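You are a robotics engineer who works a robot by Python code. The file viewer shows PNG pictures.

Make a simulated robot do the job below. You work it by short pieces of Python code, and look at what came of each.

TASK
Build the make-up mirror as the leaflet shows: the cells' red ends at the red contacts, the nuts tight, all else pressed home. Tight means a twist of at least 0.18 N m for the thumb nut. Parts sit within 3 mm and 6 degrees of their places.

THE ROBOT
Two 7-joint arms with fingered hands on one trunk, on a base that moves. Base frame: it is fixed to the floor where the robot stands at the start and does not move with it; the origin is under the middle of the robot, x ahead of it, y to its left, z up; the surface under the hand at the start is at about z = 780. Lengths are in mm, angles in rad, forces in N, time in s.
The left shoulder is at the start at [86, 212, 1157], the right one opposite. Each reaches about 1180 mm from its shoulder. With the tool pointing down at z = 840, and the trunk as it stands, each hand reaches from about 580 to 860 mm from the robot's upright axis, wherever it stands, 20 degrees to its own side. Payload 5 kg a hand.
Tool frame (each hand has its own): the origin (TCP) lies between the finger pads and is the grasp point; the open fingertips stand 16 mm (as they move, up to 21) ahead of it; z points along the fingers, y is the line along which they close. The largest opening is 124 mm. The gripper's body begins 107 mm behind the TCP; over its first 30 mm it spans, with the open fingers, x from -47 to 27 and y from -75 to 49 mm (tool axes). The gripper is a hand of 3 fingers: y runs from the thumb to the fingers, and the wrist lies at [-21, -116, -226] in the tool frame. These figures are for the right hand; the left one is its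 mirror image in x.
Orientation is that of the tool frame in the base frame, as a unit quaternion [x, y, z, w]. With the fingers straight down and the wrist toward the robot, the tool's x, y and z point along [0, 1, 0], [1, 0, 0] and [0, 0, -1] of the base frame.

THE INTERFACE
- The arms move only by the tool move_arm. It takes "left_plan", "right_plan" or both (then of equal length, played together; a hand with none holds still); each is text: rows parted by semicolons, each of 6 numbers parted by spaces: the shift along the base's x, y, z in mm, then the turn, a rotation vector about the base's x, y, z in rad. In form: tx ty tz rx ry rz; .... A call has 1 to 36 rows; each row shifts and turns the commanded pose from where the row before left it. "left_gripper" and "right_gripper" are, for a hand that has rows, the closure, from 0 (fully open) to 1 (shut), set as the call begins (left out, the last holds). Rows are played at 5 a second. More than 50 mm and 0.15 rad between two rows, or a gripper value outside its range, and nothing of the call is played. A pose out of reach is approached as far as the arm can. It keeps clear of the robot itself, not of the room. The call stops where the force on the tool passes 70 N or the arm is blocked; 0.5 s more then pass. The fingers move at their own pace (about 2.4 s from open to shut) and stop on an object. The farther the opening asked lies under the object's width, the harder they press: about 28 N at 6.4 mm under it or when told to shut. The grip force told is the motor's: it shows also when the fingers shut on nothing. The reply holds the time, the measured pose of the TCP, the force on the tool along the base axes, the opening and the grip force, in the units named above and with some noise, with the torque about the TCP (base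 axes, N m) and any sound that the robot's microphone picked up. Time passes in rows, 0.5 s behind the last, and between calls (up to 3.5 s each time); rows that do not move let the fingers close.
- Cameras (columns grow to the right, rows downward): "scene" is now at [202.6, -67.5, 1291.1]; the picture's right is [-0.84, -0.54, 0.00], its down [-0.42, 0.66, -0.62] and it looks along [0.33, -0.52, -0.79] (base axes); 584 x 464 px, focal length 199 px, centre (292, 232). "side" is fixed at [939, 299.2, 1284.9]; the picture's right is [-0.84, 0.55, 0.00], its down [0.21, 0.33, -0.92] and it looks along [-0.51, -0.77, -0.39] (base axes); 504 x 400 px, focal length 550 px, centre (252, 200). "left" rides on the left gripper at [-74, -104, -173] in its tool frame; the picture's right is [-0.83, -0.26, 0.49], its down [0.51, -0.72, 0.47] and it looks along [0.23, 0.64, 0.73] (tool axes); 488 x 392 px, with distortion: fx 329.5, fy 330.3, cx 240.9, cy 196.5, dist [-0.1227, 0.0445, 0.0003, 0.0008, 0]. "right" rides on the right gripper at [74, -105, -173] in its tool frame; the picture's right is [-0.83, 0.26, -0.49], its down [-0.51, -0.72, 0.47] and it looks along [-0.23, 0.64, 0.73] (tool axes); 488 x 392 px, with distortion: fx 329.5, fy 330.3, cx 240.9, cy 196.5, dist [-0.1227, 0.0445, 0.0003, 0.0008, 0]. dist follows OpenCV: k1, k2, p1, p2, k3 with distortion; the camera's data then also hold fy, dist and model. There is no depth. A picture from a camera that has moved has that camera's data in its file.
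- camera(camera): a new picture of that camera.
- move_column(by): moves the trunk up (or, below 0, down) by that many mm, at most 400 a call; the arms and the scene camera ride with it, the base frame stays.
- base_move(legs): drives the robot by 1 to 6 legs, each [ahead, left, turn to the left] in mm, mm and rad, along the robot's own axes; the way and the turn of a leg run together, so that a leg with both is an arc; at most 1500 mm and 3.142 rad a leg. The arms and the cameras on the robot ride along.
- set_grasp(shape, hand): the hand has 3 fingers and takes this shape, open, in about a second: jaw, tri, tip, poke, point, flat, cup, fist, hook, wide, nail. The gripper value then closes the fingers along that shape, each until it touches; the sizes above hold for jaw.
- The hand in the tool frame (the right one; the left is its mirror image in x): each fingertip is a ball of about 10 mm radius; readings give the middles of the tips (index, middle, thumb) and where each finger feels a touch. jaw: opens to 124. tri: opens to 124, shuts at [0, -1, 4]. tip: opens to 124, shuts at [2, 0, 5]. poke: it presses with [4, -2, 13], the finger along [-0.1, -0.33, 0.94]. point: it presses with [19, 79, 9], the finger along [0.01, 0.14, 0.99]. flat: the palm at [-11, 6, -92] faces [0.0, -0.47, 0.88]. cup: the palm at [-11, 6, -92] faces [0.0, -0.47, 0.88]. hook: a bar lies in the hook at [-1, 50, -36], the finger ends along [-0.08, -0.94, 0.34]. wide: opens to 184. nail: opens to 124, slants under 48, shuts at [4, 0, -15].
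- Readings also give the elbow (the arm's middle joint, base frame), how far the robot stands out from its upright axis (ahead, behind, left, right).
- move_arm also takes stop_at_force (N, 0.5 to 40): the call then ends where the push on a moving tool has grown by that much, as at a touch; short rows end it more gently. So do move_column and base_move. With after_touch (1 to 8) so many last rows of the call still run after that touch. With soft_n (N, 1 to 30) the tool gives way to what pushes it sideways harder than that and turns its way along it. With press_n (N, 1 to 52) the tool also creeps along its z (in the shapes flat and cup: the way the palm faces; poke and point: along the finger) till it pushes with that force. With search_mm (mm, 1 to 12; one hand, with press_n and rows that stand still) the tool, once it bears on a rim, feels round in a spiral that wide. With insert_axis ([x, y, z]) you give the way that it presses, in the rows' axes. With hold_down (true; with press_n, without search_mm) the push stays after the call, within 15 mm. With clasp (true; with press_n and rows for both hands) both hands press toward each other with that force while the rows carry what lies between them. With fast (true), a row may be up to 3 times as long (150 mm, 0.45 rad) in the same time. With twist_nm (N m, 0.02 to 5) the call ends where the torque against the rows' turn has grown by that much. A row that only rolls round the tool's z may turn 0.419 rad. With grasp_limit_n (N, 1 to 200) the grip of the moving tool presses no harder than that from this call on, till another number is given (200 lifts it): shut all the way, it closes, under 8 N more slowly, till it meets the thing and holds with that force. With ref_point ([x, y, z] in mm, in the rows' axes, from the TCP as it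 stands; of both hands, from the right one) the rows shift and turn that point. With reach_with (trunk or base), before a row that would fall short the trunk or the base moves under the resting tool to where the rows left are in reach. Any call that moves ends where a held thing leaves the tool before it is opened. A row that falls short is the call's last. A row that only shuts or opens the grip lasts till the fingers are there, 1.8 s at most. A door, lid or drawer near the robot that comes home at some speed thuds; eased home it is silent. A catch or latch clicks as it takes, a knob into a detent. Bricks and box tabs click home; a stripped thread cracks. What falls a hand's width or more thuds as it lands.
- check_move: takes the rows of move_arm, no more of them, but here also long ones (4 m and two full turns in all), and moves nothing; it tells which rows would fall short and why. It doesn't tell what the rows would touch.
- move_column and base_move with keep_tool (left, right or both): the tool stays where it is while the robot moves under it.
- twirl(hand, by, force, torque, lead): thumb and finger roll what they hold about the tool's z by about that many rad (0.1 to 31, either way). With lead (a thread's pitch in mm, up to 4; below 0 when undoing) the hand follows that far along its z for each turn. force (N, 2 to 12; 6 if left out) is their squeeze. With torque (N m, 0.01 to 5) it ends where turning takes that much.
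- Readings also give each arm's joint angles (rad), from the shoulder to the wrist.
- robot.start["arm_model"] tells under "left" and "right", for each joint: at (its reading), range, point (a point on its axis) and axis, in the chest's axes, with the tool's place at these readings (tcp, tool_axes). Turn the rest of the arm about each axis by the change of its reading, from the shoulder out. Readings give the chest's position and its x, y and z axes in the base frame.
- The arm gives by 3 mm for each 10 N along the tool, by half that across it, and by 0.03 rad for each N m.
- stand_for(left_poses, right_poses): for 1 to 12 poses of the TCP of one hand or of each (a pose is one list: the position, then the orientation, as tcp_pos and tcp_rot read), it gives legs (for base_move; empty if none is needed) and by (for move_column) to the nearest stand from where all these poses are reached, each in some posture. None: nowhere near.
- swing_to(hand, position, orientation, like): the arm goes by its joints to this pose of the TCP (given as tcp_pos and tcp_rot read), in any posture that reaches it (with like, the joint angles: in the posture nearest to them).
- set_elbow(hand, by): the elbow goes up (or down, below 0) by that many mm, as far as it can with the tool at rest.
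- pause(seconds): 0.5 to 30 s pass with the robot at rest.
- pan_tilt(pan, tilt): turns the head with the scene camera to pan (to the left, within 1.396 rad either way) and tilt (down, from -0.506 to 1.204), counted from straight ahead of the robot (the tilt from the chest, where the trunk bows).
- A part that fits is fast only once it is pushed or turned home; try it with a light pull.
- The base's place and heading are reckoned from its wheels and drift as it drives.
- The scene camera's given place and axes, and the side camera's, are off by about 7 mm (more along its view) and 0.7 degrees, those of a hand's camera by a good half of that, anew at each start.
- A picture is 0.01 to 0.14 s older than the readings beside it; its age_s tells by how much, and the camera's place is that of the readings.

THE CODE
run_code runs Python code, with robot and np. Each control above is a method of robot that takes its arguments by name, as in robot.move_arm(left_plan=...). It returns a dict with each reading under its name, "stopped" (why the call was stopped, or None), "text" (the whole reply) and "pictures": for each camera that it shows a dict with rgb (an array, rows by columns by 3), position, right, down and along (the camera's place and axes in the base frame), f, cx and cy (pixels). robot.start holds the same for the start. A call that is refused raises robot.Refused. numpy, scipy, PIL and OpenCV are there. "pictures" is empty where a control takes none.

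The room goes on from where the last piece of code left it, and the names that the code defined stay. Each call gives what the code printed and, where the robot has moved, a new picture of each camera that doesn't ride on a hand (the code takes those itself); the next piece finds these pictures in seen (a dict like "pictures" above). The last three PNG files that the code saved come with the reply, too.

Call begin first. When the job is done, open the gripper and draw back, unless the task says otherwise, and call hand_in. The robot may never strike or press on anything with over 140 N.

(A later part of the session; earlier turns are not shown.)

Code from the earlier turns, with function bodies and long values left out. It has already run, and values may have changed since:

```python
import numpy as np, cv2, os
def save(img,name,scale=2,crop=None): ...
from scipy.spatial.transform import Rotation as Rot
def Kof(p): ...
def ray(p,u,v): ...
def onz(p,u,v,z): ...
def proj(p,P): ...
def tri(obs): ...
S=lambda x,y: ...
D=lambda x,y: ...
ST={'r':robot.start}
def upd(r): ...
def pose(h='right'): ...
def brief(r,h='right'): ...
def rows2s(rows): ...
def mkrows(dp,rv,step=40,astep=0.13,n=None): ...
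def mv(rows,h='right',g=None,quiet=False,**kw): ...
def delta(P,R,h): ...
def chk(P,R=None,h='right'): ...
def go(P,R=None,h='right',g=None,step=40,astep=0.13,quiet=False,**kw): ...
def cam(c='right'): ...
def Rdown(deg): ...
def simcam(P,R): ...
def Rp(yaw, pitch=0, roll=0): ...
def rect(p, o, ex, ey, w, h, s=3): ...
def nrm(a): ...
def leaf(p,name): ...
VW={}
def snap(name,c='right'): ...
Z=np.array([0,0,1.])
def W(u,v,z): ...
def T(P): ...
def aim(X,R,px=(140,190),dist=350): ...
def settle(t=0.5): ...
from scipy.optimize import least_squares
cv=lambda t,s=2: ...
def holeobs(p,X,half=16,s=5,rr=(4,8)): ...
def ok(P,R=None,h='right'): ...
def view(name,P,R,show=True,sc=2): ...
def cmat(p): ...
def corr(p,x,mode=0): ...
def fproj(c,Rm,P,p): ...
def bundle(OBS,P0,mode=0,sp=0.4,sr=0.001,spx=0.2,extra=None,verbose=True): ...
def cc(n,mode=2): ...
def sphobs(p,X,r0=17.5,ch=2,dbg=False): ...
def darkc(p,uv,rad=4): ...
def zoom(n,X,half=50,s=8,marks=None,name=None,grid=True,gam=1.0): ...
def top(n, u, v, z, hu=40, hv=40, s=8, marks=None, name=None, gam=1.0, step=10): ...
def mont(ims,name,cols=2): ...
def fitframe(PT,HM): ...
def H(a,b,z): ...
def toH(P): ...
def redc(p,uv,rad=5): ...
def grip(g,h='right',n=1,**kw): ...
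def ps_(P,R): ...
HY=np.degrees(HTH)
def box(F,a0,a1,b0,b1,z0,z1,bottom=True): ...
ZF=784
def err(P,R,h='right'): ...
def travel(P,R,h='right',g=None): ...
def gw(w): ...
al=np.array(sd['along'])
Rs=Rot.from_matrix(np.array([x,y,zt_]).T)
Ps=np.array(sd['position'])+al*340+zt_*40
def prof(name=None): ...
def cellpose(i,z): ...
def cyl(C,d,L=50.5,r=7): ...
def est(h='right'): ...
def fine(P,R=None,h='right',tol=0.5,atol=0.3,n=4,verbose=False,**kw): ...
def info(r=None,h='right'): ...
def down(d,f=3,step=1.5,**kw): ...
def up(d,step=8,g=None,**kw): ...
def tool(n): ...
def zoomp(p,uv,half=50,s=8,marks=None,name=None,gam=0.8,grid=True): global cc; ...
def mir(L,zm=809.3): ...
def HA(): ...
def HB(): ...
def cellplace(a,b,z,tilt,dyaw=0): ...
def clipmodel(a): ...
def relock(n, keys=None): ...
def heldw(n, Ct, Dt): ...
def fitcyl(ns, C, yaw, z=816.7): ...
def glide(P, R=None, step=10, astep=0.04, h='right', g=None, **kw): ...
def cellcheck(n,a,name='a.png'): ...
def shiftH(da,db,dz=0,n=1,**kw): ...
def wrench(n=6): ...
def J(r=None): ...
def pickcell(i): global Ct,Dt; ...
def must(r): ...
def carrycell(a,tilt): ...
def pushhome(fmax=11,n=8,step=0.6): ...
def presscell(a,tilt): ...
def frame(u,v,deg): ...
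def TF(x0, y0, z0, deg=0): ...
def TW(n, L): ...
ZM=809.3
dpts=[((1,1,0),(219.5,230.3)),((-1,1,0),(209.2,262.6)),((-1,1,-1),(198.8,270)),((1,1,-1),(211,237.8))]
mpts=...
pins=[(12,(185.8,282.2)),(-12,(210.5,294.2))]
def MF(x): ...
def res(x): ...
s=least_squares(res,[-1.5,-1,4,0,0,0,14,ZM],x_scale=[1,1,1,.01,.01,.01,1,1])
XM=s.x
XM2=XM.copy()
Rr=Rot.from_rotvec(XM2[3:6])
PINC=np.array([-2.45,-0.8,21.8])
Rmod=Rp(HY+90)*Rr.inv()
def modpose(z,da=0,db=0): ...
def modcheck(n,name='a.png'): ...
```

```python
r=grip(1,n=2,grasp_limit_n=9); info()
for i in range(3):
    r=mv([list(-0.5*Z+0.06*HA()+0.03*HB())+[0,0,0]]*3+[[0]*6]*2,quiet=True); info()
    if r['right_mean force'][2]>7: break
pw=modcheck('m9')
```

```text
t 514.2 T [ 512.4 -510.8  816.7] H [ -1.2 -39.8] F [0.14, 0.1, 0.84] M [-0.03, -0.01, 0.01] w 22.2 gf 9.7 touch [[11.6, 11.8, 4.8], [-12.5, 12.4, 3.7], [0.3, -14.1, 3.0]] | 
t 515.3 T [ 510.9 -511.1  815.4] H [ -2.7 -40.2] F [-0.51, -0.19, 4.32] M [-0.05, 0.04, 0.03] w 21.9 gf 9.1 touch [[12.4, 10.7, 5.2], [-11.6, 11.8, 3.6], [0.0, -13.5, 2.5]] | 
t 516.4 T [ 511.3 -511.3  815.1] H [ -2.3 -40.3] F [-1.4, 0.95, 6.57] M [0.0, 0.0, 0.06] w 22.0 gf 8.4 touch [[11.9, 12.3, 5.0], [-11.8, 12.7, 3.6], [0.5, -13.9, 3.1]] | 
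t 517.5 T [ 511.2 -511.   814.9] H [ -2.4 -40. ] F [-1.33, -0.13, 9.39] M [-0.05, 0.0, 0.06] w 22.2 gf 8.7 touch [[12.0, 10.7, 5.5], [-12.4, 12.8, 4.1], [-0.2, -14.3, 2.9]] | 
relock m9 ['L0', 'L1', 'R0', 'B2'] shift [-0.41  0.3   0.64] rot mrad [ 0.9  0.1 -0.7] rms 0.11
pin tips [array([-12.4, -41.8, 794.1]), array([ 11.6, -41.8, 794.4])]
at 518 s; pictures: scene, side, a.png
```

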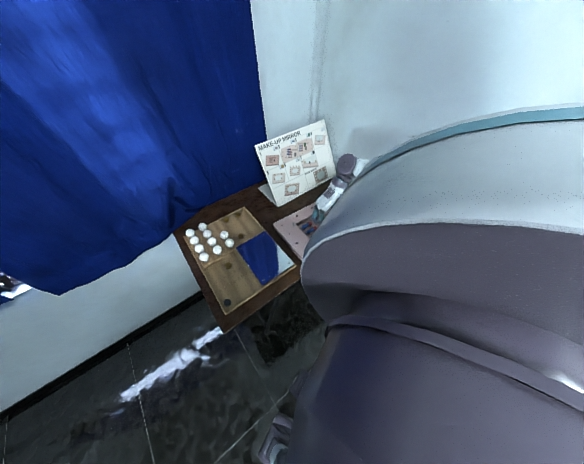

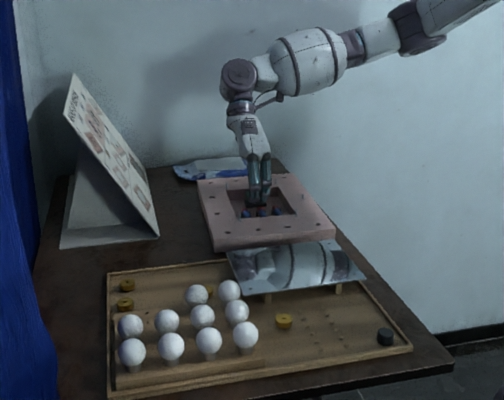

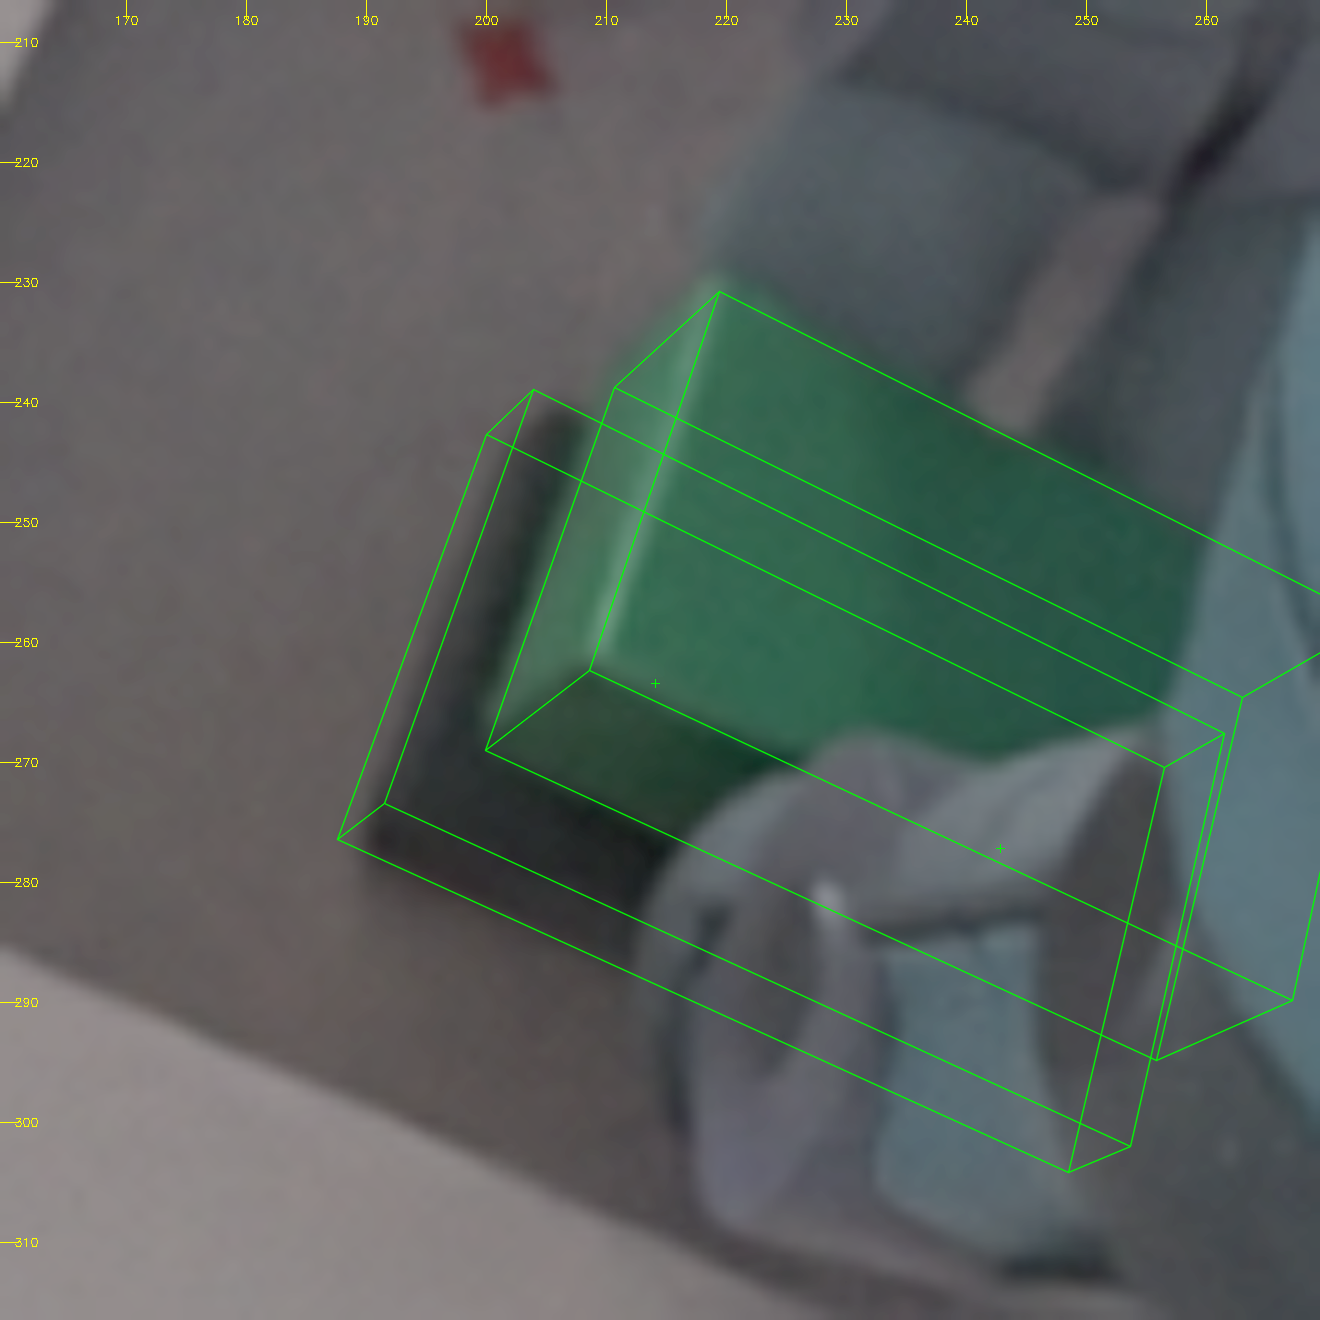

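```python
r=mv([[0,0,0.8,0,0,0]]*4+[[0]*6]*2,quiet=True); info()
r=mv([[0]*6]*10,quiet=True,press_n=14,search_mm=3,insert_axis=[0,0,-1]); info()
pw=modcheck('m10')
```

```text
t 518.8 T [ 512.6 -510.8  816.7] H [ -1.  -39.8] F [-0.5, -0.28, 1.05] M [0.02, 0.01, 0.03] w 22.2 gf 8.6 touch [[11.7, 10.9, 4.6], [-12.0, 11.8, 4.0], [0.2, -13.8, 2.4]] | 
t 522.7 T [ 512.8 -511.6  808.2] H [ -0.8 -40.6] F [-0.35, 0.28, 6.23] M [-0.01, -0.01, 0.06] w 22.1 gf 8.8 touch [[11.6, 10.9, 5.4], [-11.8, 11.8, 4.3], [1.5, -14.5, 3.3]] | the right tool went since the first touch: [0.4, -0.7, -5.9] / heard: snap / stopped in row 10 (right hand): it sank and bears again, or is held from two sides; the commanded pose is now the measured one
relock m10 ['L0', 'L1', 'R0', 'B2'] shift [-0.07  0.24  0.02] rot mrad [ 1.1  0.3 -1.5] rms 0.16
pin tips [array([-10.8, -42.2, 787.1]), array([ 13.2, -42.1, 787.4])]
at 523 s; pictures: scene, side, a.png
```

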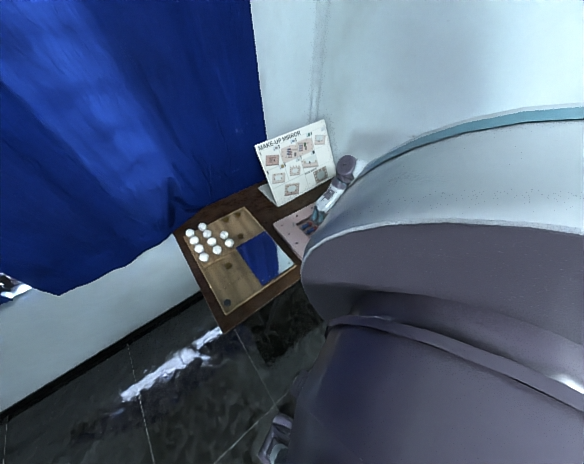

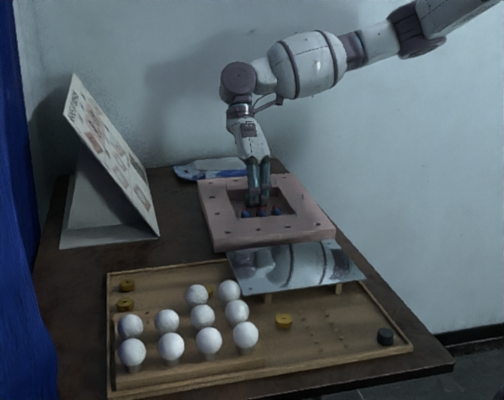

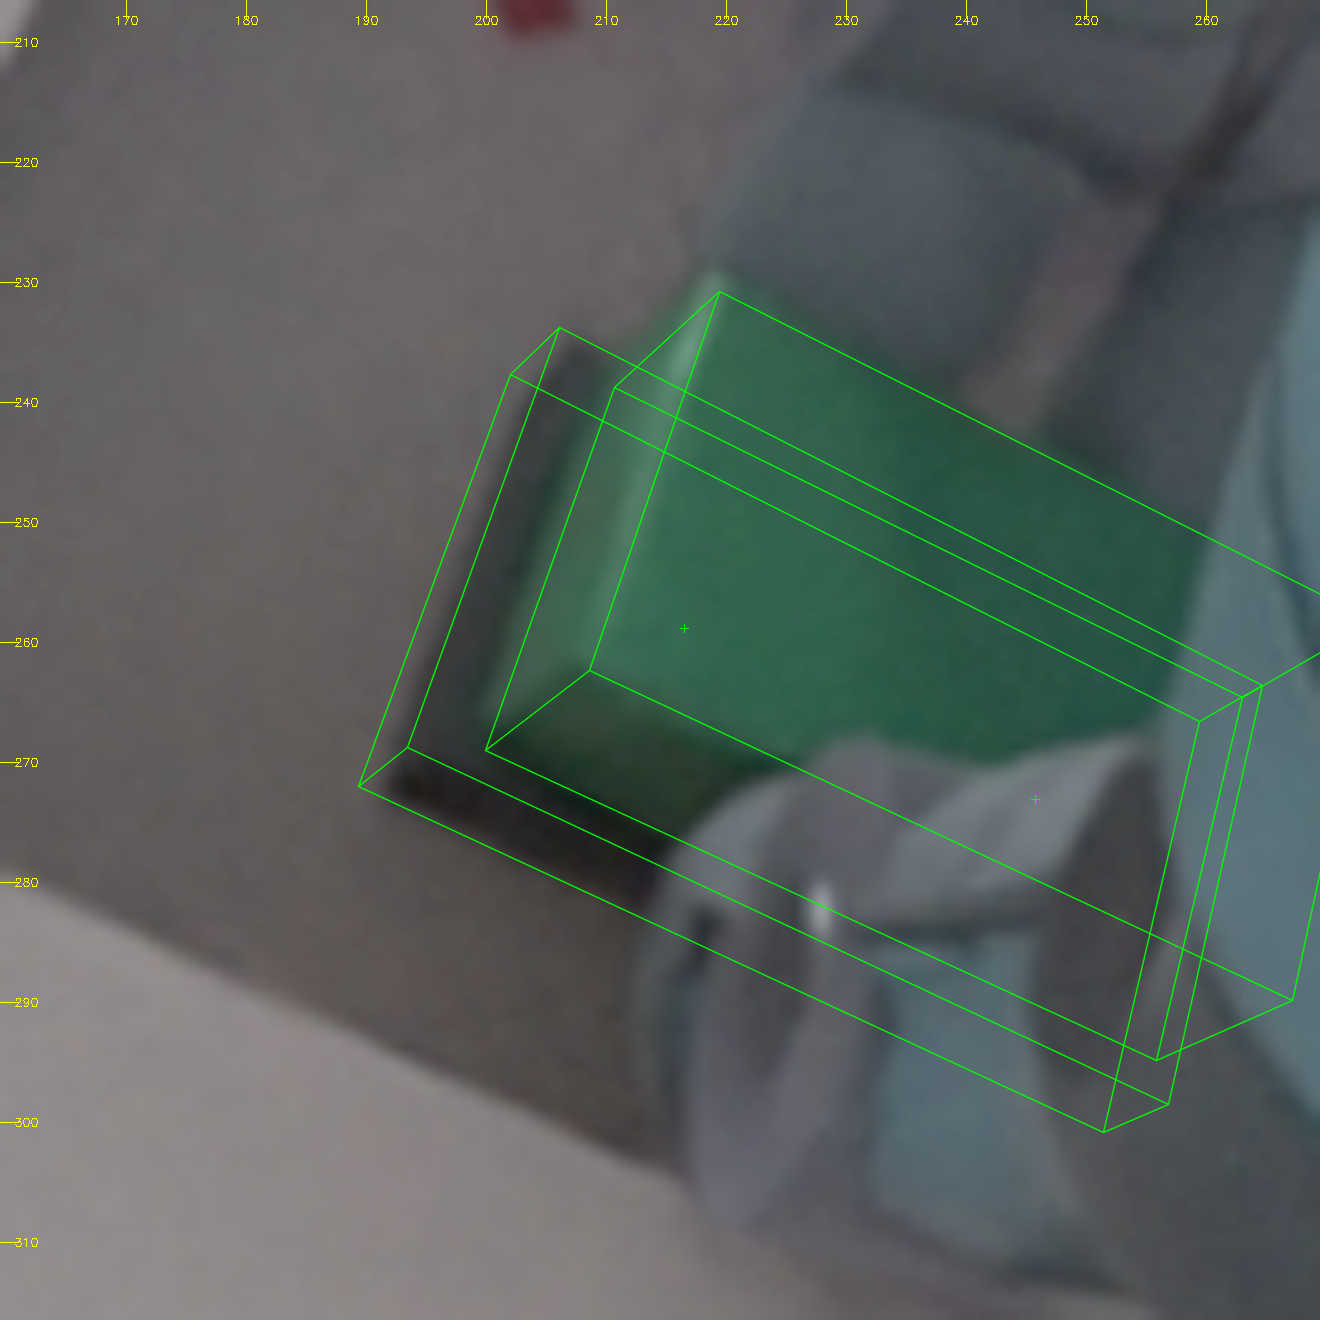

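```python
r=mv([[0,0,0.5,0,0,0]]*8+[[0]*6]*2,quiet=True); info()
r=mv([[0,0,-0.5,0,0,0]]*3+[[0]*6]*2,quiet=True); info()
r=grip(gw(31),n=2); info()
r=mv([list(2.5*Z+0.1*HB())+[0,0,0]]*8,quiet=True,stop_at_force=8); info()
r=up(20)
r=grip(1,n=4,grasp_limit_n=10); info()
Rq=Rp(HY+90-30)
must(glide(H(0,-42,840),Rq,step=10,astep=0.08))
r=down(24,3,step=1.2)
for i in range(2):
    r=mv([[0]*6]*10,quiet=True,press_n=20); info()
r=up(10,2); r=up(35)
r=grip(gw(40),n=3)
view('m11',H(-25,-75,860),Rp(-10,15),show=False); relock('m11')
view('m12',H(20,-75,860),Rp(30,10),show=False); relock('m12'); J()
Mg2=box(H,-22,22,-54,-30,791.5,805.5)
mont([zoom(n,H(0,-42,798),45,8,marks=Mg2,gam=0.6) for n in ['m11','m12']],'a.png')
save(VW['m11']['rgb'],'b.png',3)
```

```text
t 524.9 T [ 513.6 -512.1  808.9] H [  0.1 -41.1] F [-1.49, 0.47, -4.98] M [0.05, -0.03, 0.04] w 21.8 gf 9.2 touch [[11.9, 11.3, 5.0], [-11.1, 12.0, 4.3], [1.0, -13.8, 3.1]] | 
t 526.0 T [ 513.7 -512.3  808.7] H [  0.1 -41.3] F [-1.55, 1.51, -1.74] M [0.04, -0.06, 0.06] w 21.7 gf 9.2 touch [[12.3, 11.0, 5.3], [-12.4, 11.8, 3.6], [0.5, -13.7, 2.9]] | 
t 527.4 T [ 513.9 -511.6  809.9] H [  0.3 -40.6] F [-0.29, 1.43, -0.35] M [-0.03, 0.04, -0.01] w 31.5 gf 0.0 touch [None, None, [-0.5, -39.0, 0.2]] | 
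t 529.4 T [ 511.5 -511.1  830.2] H [ -2.1 -40.1] F [0.6, 0.0, 0.1] M [0.04, -0.02, 0.0] w 30.6 gf 0.0 touch None | 
t 530.4 T [ 511.9 -511.5  849.2] H [ -1.7 -40.5] F [0.2, 0.2, 0.7] M [0.03, 0.02, -0.02] w 30.6 gf 0.0 touch None | 
t 532.7 T [ 512.2 -511.4  849.2] H [ -1.4 -40.4] F [-0.02, -0.04, -0.16] M [0.0, -0.01, -0.01] w 0.0 gf 10.1 touch None | 
t 535.0 T [ 513.6 -512.6  840.3] H [  0.  -41.5] F [0.4, -0.2, -0.3] M [0.02, 0.03, -0.01] w 0.0 gf 10.3 touch None | 
t 538.7 T [ 514.3 -513.6  823.5] H [  0.8 -42.5] F [-0.2, -0.7, 0.5] M [-0.01, -0.01, 0.0] w 0.0 gf 9.1 touch None | stopped in row 15 (right hand): the force on the tool changed by as much as was asked; the commanded pose now lies on the row's line, as far along as the tool got
t 540.9 T [ 514.4 -513.2  823.1] H [  0.8 -42.2] F [-1.98, -0.84, 17.93] M [0.05, 0.15, -0.01] w 0.0 gf 10.5 touch [[6.7, 4.3, 11.4], None, [2.7, -6.9, 11.8]] | 
t 543.2 T [ 514.4 -513.1  823. ] H [  0.9 -42. ] F [-2.27, -0.92, 19.78] M [-0.01, 0.21, -0.01] w 0.0 gf 10.1 touch [[6.3, 4.9, 10.3], None, [2.7, -8.0, 12.5]] | 
t 544.5 T [ 515.3 -512.4  824.2] H [  1.8 -41.4] F [0.3, -0.1, 0.5] M [-0.01, 0.02, -0.02] w 0.0 gf 9.8 touch None | 
t 546.0 T [ 514.8 -511.2  859.1] H [  1.2 -40.1] F [-0.7, 0.5, 0.9] M [-0.01, 0.0, 0.03] w 0.0 gf 10.0 touch None | 
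m11 [ 488.  -545.8  860. ] elbow [-110. -502. 1056.] None
relock m11 ['L2', 'L3', 'R1'] shift [-0.23 -0.9  -0.07] rot mrad [ 0.3 -0.5 -0.8] rms 0.1
m12 [ 530.7 -545.7  860.5] elbow [  19. -592. 1102.] None
relock m12 ['L0', 'L1', 'L2', 'L3', 'R2', 'B1'] shift [ 0.18 -1.03 -0.03] rot mrad [-0.1  0.1 -0.3] rms 0.1
   J [-0.546, 0.756, 0.824, 1.667, 1.754, -1.134, -1.199] elbow [  19. -592. 1102.]
at 552 s; pictures: scene, side, a.png, b.png
```

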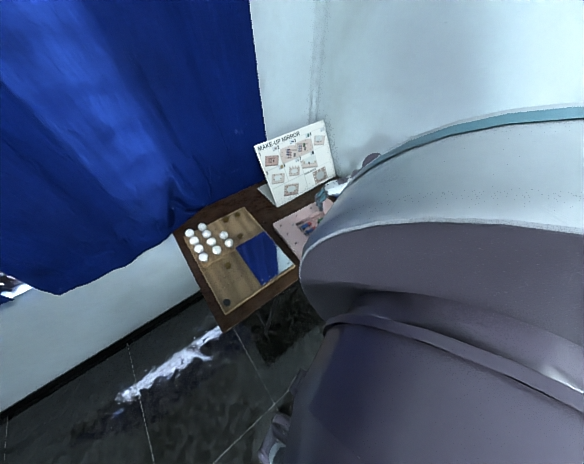

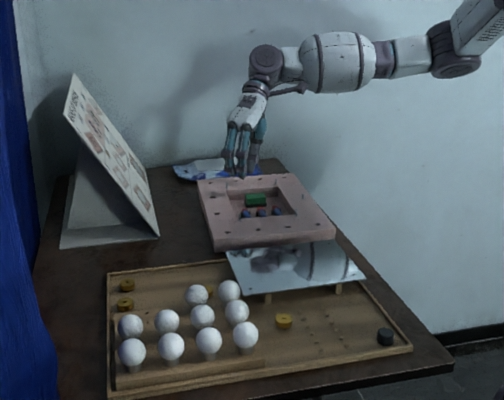

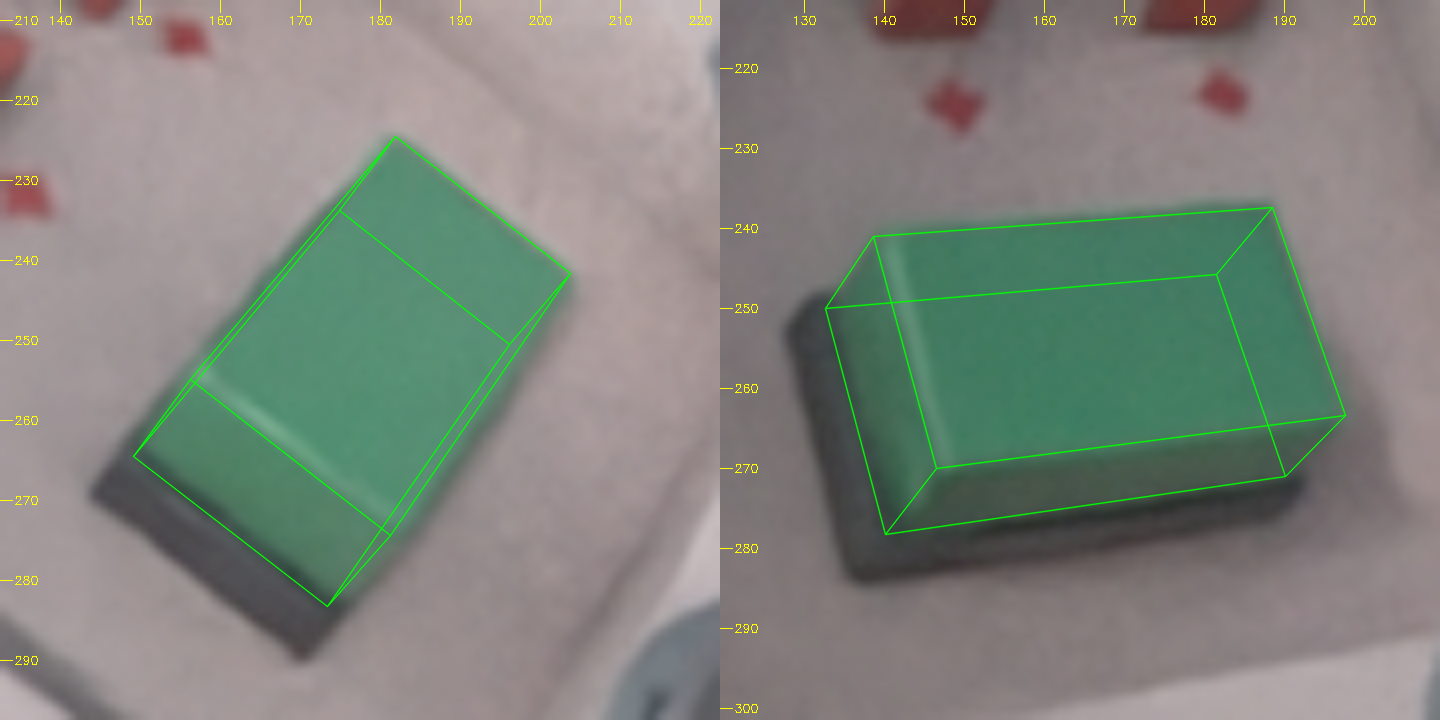

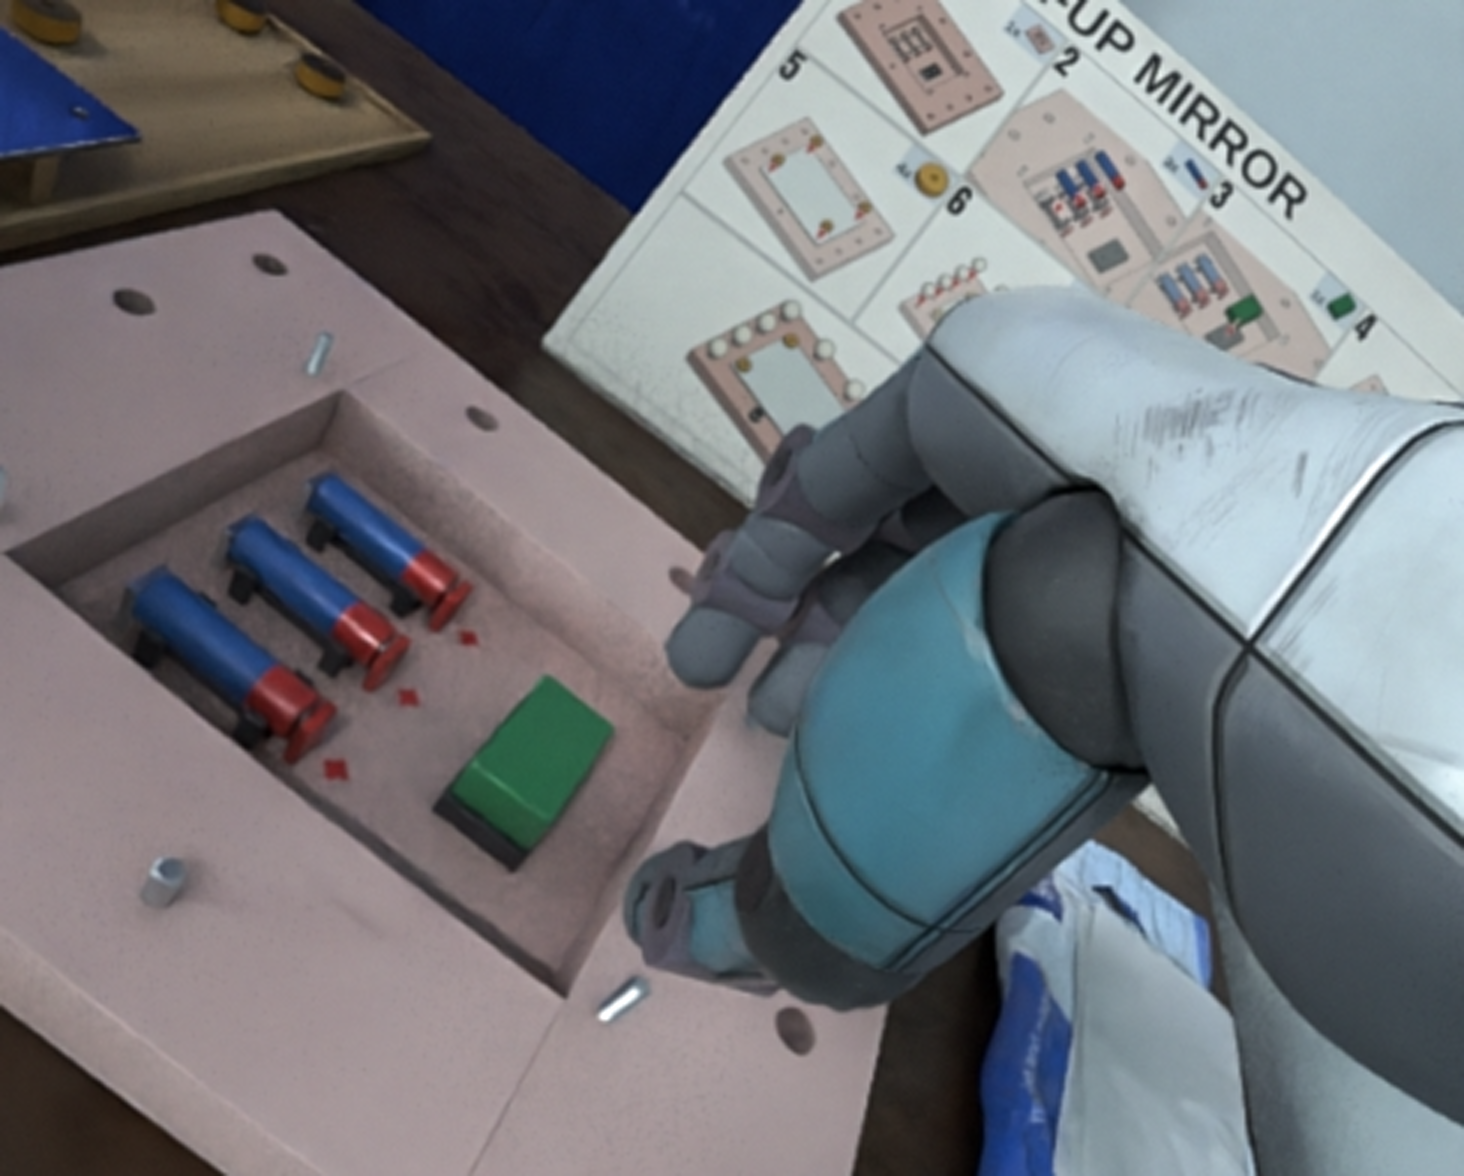

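```python
must(glide(W(560,-380,950),Rp(10),step=35,astep=0.12))
travel(W(620,0,1080),Rp(10))
travel(Ps-al*0+al*60,Rs); J()
upd(robot.set_grasp(shape='wide',hand='right')); info()
def prof2():
    q=cam('side'); p,R=pose(); ex,ey,ez=R.as_matrix().T
    im=np.ascontiguousarray(rect(q,p+125*ey-90*ez,-ey,ez,250,115,5.5))
    im=(255*(im/255.)**0.7).astype(np.uint8); s=5.5
    ft=np.array(ST['r']['right_fingertips'])
    for f in ft: cv2.circle(im,(int((125-f[1])*s),int((90+f[2])*s)),int(10*s),(0,255,0),1)
    for k in range(-120,130,10): cv2.drawMarker(im,(int((125-k)*s),int(90*s)),(255,255,0),cv2.MARKER_CROSS,6,1)
    for k in range(-80,30,10): cv2.drawMarker(im,(int(125*s),int((90+k)*s)),(255,255,0),cv2.MARKER_CROSS,6,1)
    return im
ims=[]
for g in (0,0.1,0.17,0.24,0.3):
    r=grip(g,n=3,grasp_limit_n=15); r=settle(); print(g,r['right_grip_width'],r['right_fingertips'])
    if g in (0.17,0.24): ims.append(prof2())
mont(ims,'a.png',1)
```

```text
t 554.3 T [ 560.1 -380.8  949.3] H [41.7 91.9] F [0.5, -0.2, -0.7] M [0.02, -0.02, 0.0] w 38.6 gf 0.0 touch None | 
   J [0.951, 0.225, -0.649, 1.887, 0.122, -1.792, 1.37] elbow [ 439. -154. 1030.]
t 561.9 T [ 696.4  259.  1093.5] H [154.3 736.2] F [-0.2, 0.3, 0.1] M [0.02, -0.02, 0.01] w 175.5 gf 0.0 touch None | 
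0 183.6 [[8.8, 101.1, -18.6], [-16.7, 100.4, -17.3], [-0.1, -103.0, -19.5]]
0.1 166.5 [[9.6, 92.6, -10.6], [-15.8, 91.8, -9.1], [0.2, -93.4, -10.1]]
0.17 153.1 [[9.4, 85.1, -4.3], [-16.0, 85.9, -4.2], [-0.4, -87.0, -6.0]]
0.24 140.1 [[8.0, 79.8, -0.8], [-16.3, 78.8, 0.4], [0.8, -79.6, -2.7]]
0.3 128.6 [[7.3, 74.7, 2.2], [-15.1, 74.0, 4.0], [0.6, -74.6, 1.4]]
at 572 s; pictures: scene, side, a.png
```

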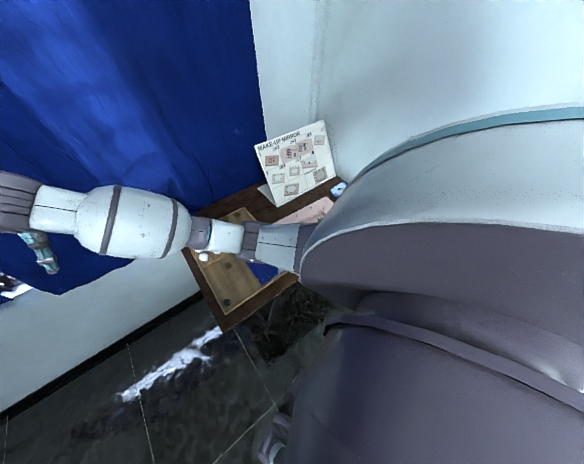

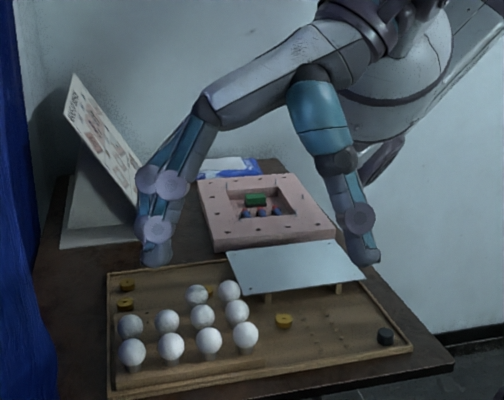

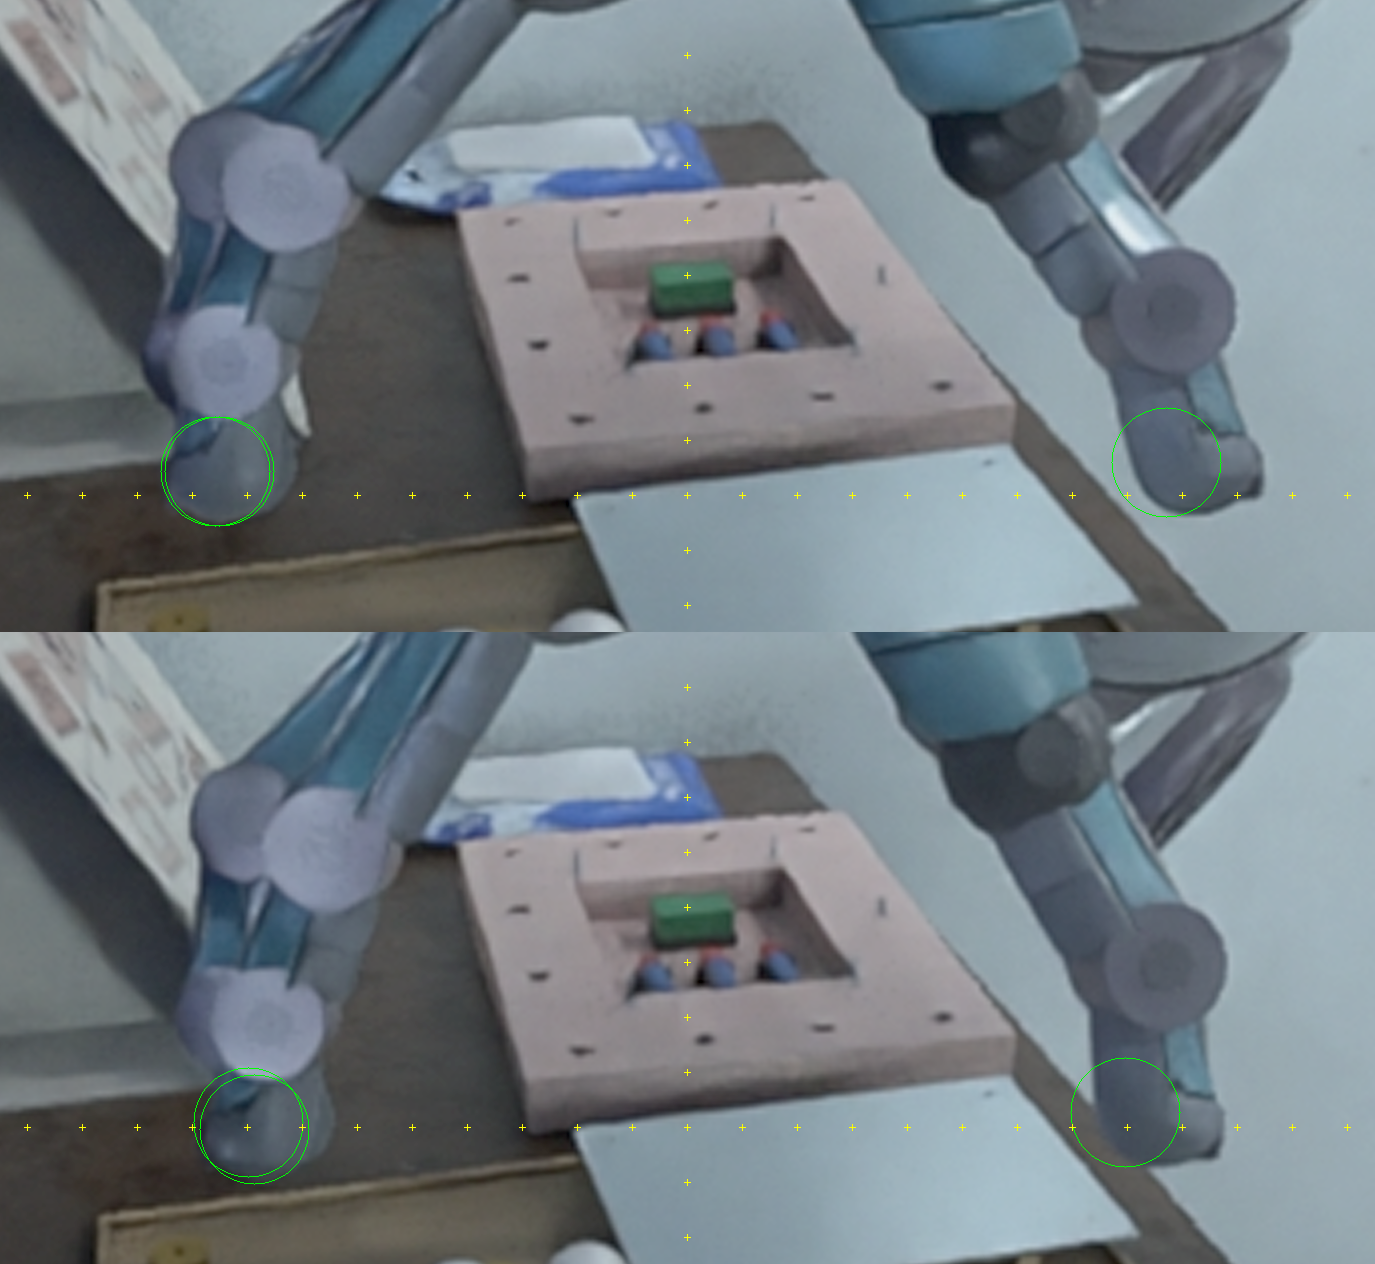

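```python
gww=lambda w: float(np.clip(1-w/184.,0,1))
grip(gww(152),n=2)
travel(W(620,0,1080),Rp(15))
travel(W(520,-250,960),Rp(0)); J()
view('w1',W(480,-270,930),Rp(0,-5),show=False)
view('w2',W(560,-270,930),Rp(45,-5),show=False)
view('w3',W(512,-193,860),Rp(70.7),show=False); J()
MH=dict(mBL=W(612.2,-134.2,809.3),mBR=W(613.5,-250.2,809.3),mFL=W(434.3,-136.5,809.3),mFR=W(435.6,-252.5,809.3))
ims=[]
for n in ['w1','w2','w3']:
    for k,X in MH.items(): ims.append(top(n,T(X)[0],T(X)[1],809.3,16,16,11,gam=0.7,step=5,marks=[X]))
mont(ims,'a.png',4)
```

```text
J [-0.482, 0.983, 0.443, 2.436, 0.705, -1.138, 0.553] elbow [ 104. -621. 1144.]
w1 [ 481.5 -270.7  930.5] elbow [  73. -623. 1145.] None
w2 [ 560.4 -269.2  930. ] elbow [ 213. -645. 1264.] None
w3 [ 511.9 -192.8  863.1] elbow [ 366. -584. 1390.] None
   J [-0.799, 1.801, 0.255, 2.08, 2.079, -0.36, -1.164] elbow [ 366. -584. 1390.]
at 584 s; pictures: scene, side, a.png
```

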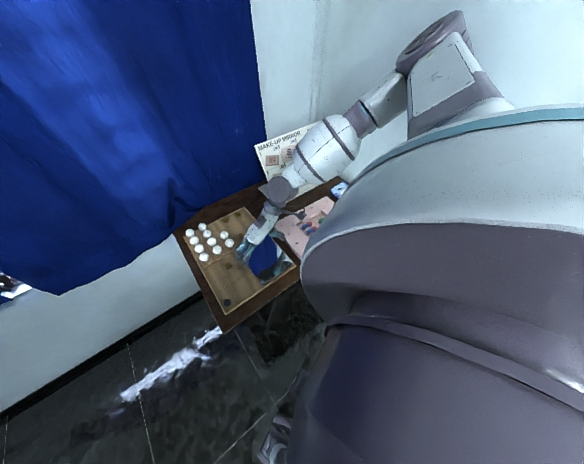

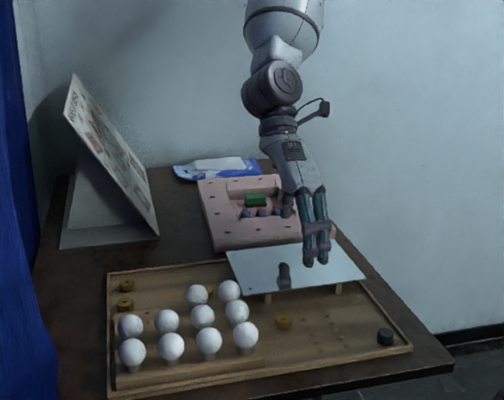

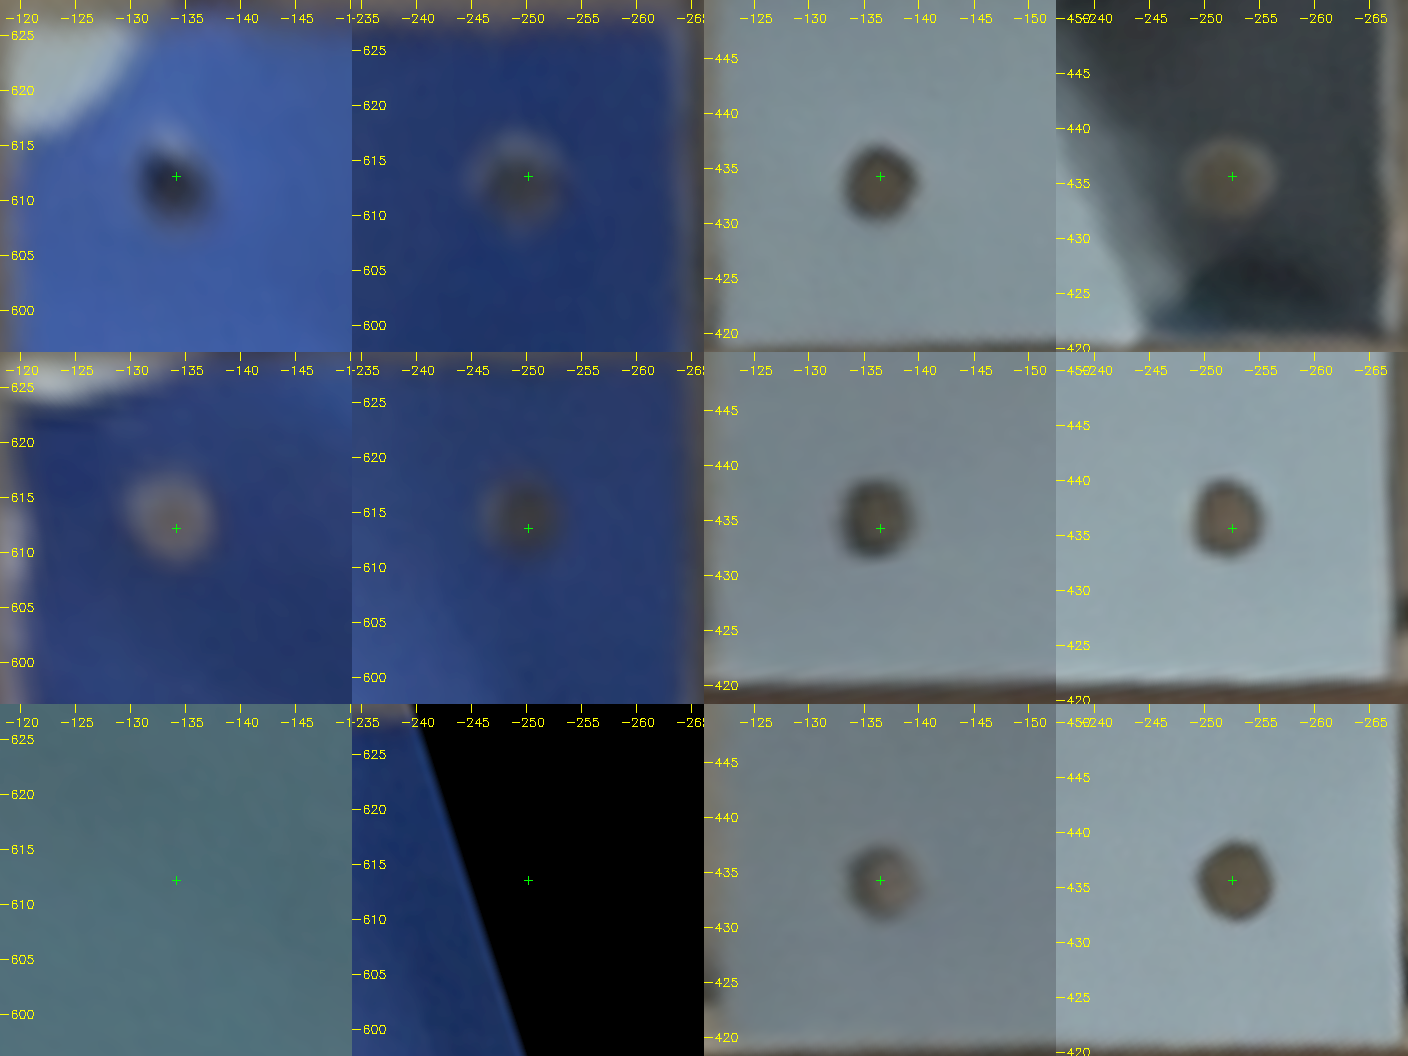

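```python
def elbow(zt=1020):
    for i in range(2):
        z=ST['r']['right_elbow'][2]
        if abs(z-zt)<40: break
        r=upd(robot.set_elbow(hand='right',by=float(np.clip(zt-z,-400,400))))
    J()
grip(gww(160),n=2)
up(25); elbow(1020)
MC=W(523.9,-193.3,809.3); MY=70.7
MOFF=np.array([-14,0,-5.0])  # centre of the mirror's top face in the tool
Rpick=Rp(MY); Ppick=MC-Rpick.apply(MOFF); print(T(Ppick))
Rput=Rp(HY); Pput=H(0,0,850)-Rput.apply(MOFF); print(T(Pput))
must(glide(Ppick+[0,0,60],Rpick,step=15)); J()
must(glide(Pput+[0,0,20],Rput,step=20,astep=0.1)); J()
snap('w4'); save(VW['w4']['rgb'],'a.png',2)
must(glide(Ppick+[0,0,60],Rpick,step=20,astep=0.1)); J()
```

```text
t 586.3 T [ 512.2 -193.9  885.3] H [-13.1 276.8] F [-0.1, -0.6, -0.7] M [0.0, -0.04, -0.07] w 158.7 gf 0.0 touch None | 
   J [-0.888, 1.644, 0.503, 2.124, 1.861, -0.546, -0.986] elbow [ 317. -617. 1346.]
[ 509.901 -193.471  804.3  ]
[ 515.597 -457.06   845.   ]
t 589.9 T [ 508.2 -193.2  863.2] H [-17.1 277.4] F [-0.6, -0.2, 0.2] M [0.0, 0.01, -0.03] w 158.7 gf 0.0 touch None | 
   J [-0.902, 1.695, 0.443, 2.1, 1.915, -0.469, -1.052] elbow [ 337. -606. 1357.]
t 593.9 T [ 516.3 -456.3  864.1] H [ 0.7 14.8] F [0.5, -0.1, 0.1] M [0.04, -0.04, -0.04] w 158.7 gf 0.2 touch None | 
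   J [-0.688, 0.724, 0.705, 2.182, 0.7, -0.941, 0.468] elbow [ -28. -588. 1124.]
t 598.3 T [ 508.1 -193.1  865.9] H [-17.2 277.5] F [-0.8, 0.7, -0.9] M [-0.01, -0.03, 0.01] w 158.7 gf 0.0 touch None | 
   J [-0.862, 1.742, 0.356, 2.094, 1.958, -0.419, -1.079] elbow [ 347. -598. 1372.]
at 598 s; pictures: scene, side, a.png
```

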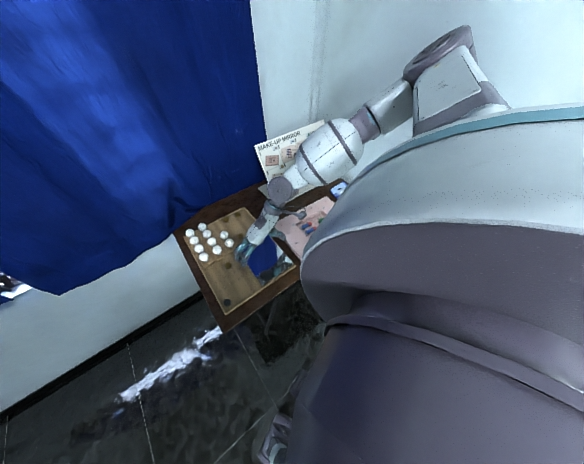

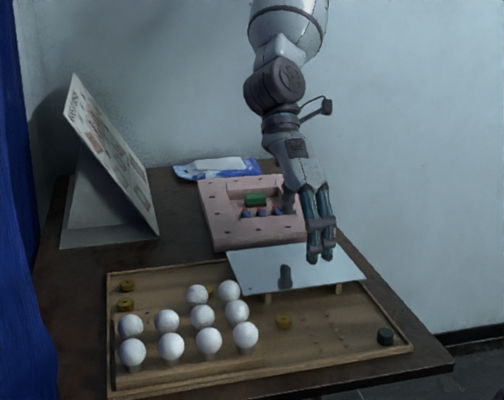

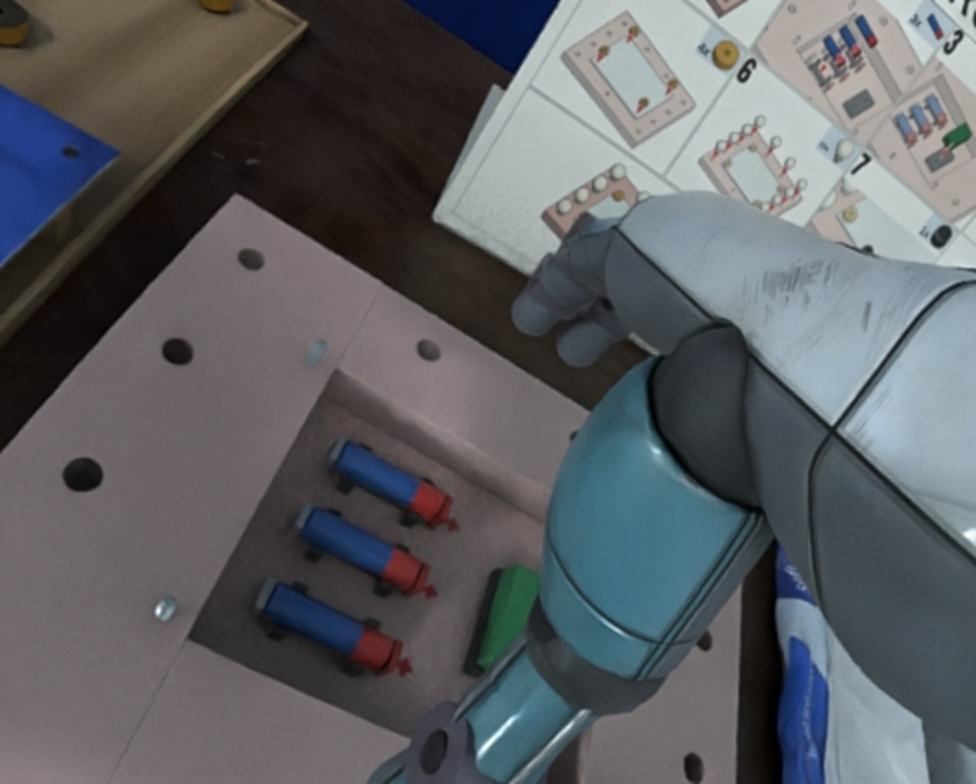

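```python
MOFF=np.array([-14,0,-6.3]); Ppick=MC-Rpick.apply(MOFF)
must(glide(Ppick+[0,0,22],Rpick,step=8))
print(fine(Ppick+[0,0,16],Rpick,n=2,tol=0.7))
t,_=est(); r=down(t[2]-Ppick[2],3,step=2)
print(fine(Ppick,Rpick,n=2,tol=0.8))
snap('w5')
r=grip(gww(136),n=6,grasp_limit_n=18); info(); print(r['right_fingertips'])
r=settle(0.6); info()
snap('w6')
mont([cv2.resize(VW[n]['rgb'],None,fx=1.6,fy=1.6,interpolation=cv2.INTER_CUBIC) for n in ['w5','w6']],'a.png')
```

```text
t 600.3 T [ 511.1 -193.1  824.1] H [-14.2 277.6] F [-0.4, 0.0, 0.6] M [0.03, 0.02, 0.01] w 158.7 gf 0.0 touch None | 
(array([0.68, 0.83, 0.58]), array([-0.04,  0.18, -0.19]))
t 604.0 T [ 509.9 -192.9  802.6] H [-15.4 277.7] F [-1.0, -0.2, -0.3] M [-0.01, 0.05, 0.02] w 158.7 gf 0.0 touch None | 
(array([ 0.2 , -0.23,  0.17]), array([0.15, 0.17, 0.29]))
t 607.5 T [ 509.4 -193.1  803.3] H [-15.9 277.5] F [0.24, -0.4, 0.95] M [0.06, 0.01, 0.04] w 142.5 gf 17.8 touch [[9.3, 72.5, -6.5], [-15.8, 72.4, -2.7], [1.2, -74.2, -5.0]] | 
[[8.9, 79.8, -1.1], [-16.3, 78.7, 1.7], [1.1, -81.6, -3.3]]
t 608.1 T [ 509.4 -193.1  803.3] H [-15.9 277.5] F [0.0, -1.62, 0.96] M [0.08, 0.0, 0.0] w 142.5 gf 17.8 touch [[8.5, 71.3, -6.9], [-16.0, 72.1, -3.0], [2.0, -73.5, -4.9]] |
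at 608 s; pictures: scene, side, a.png
```

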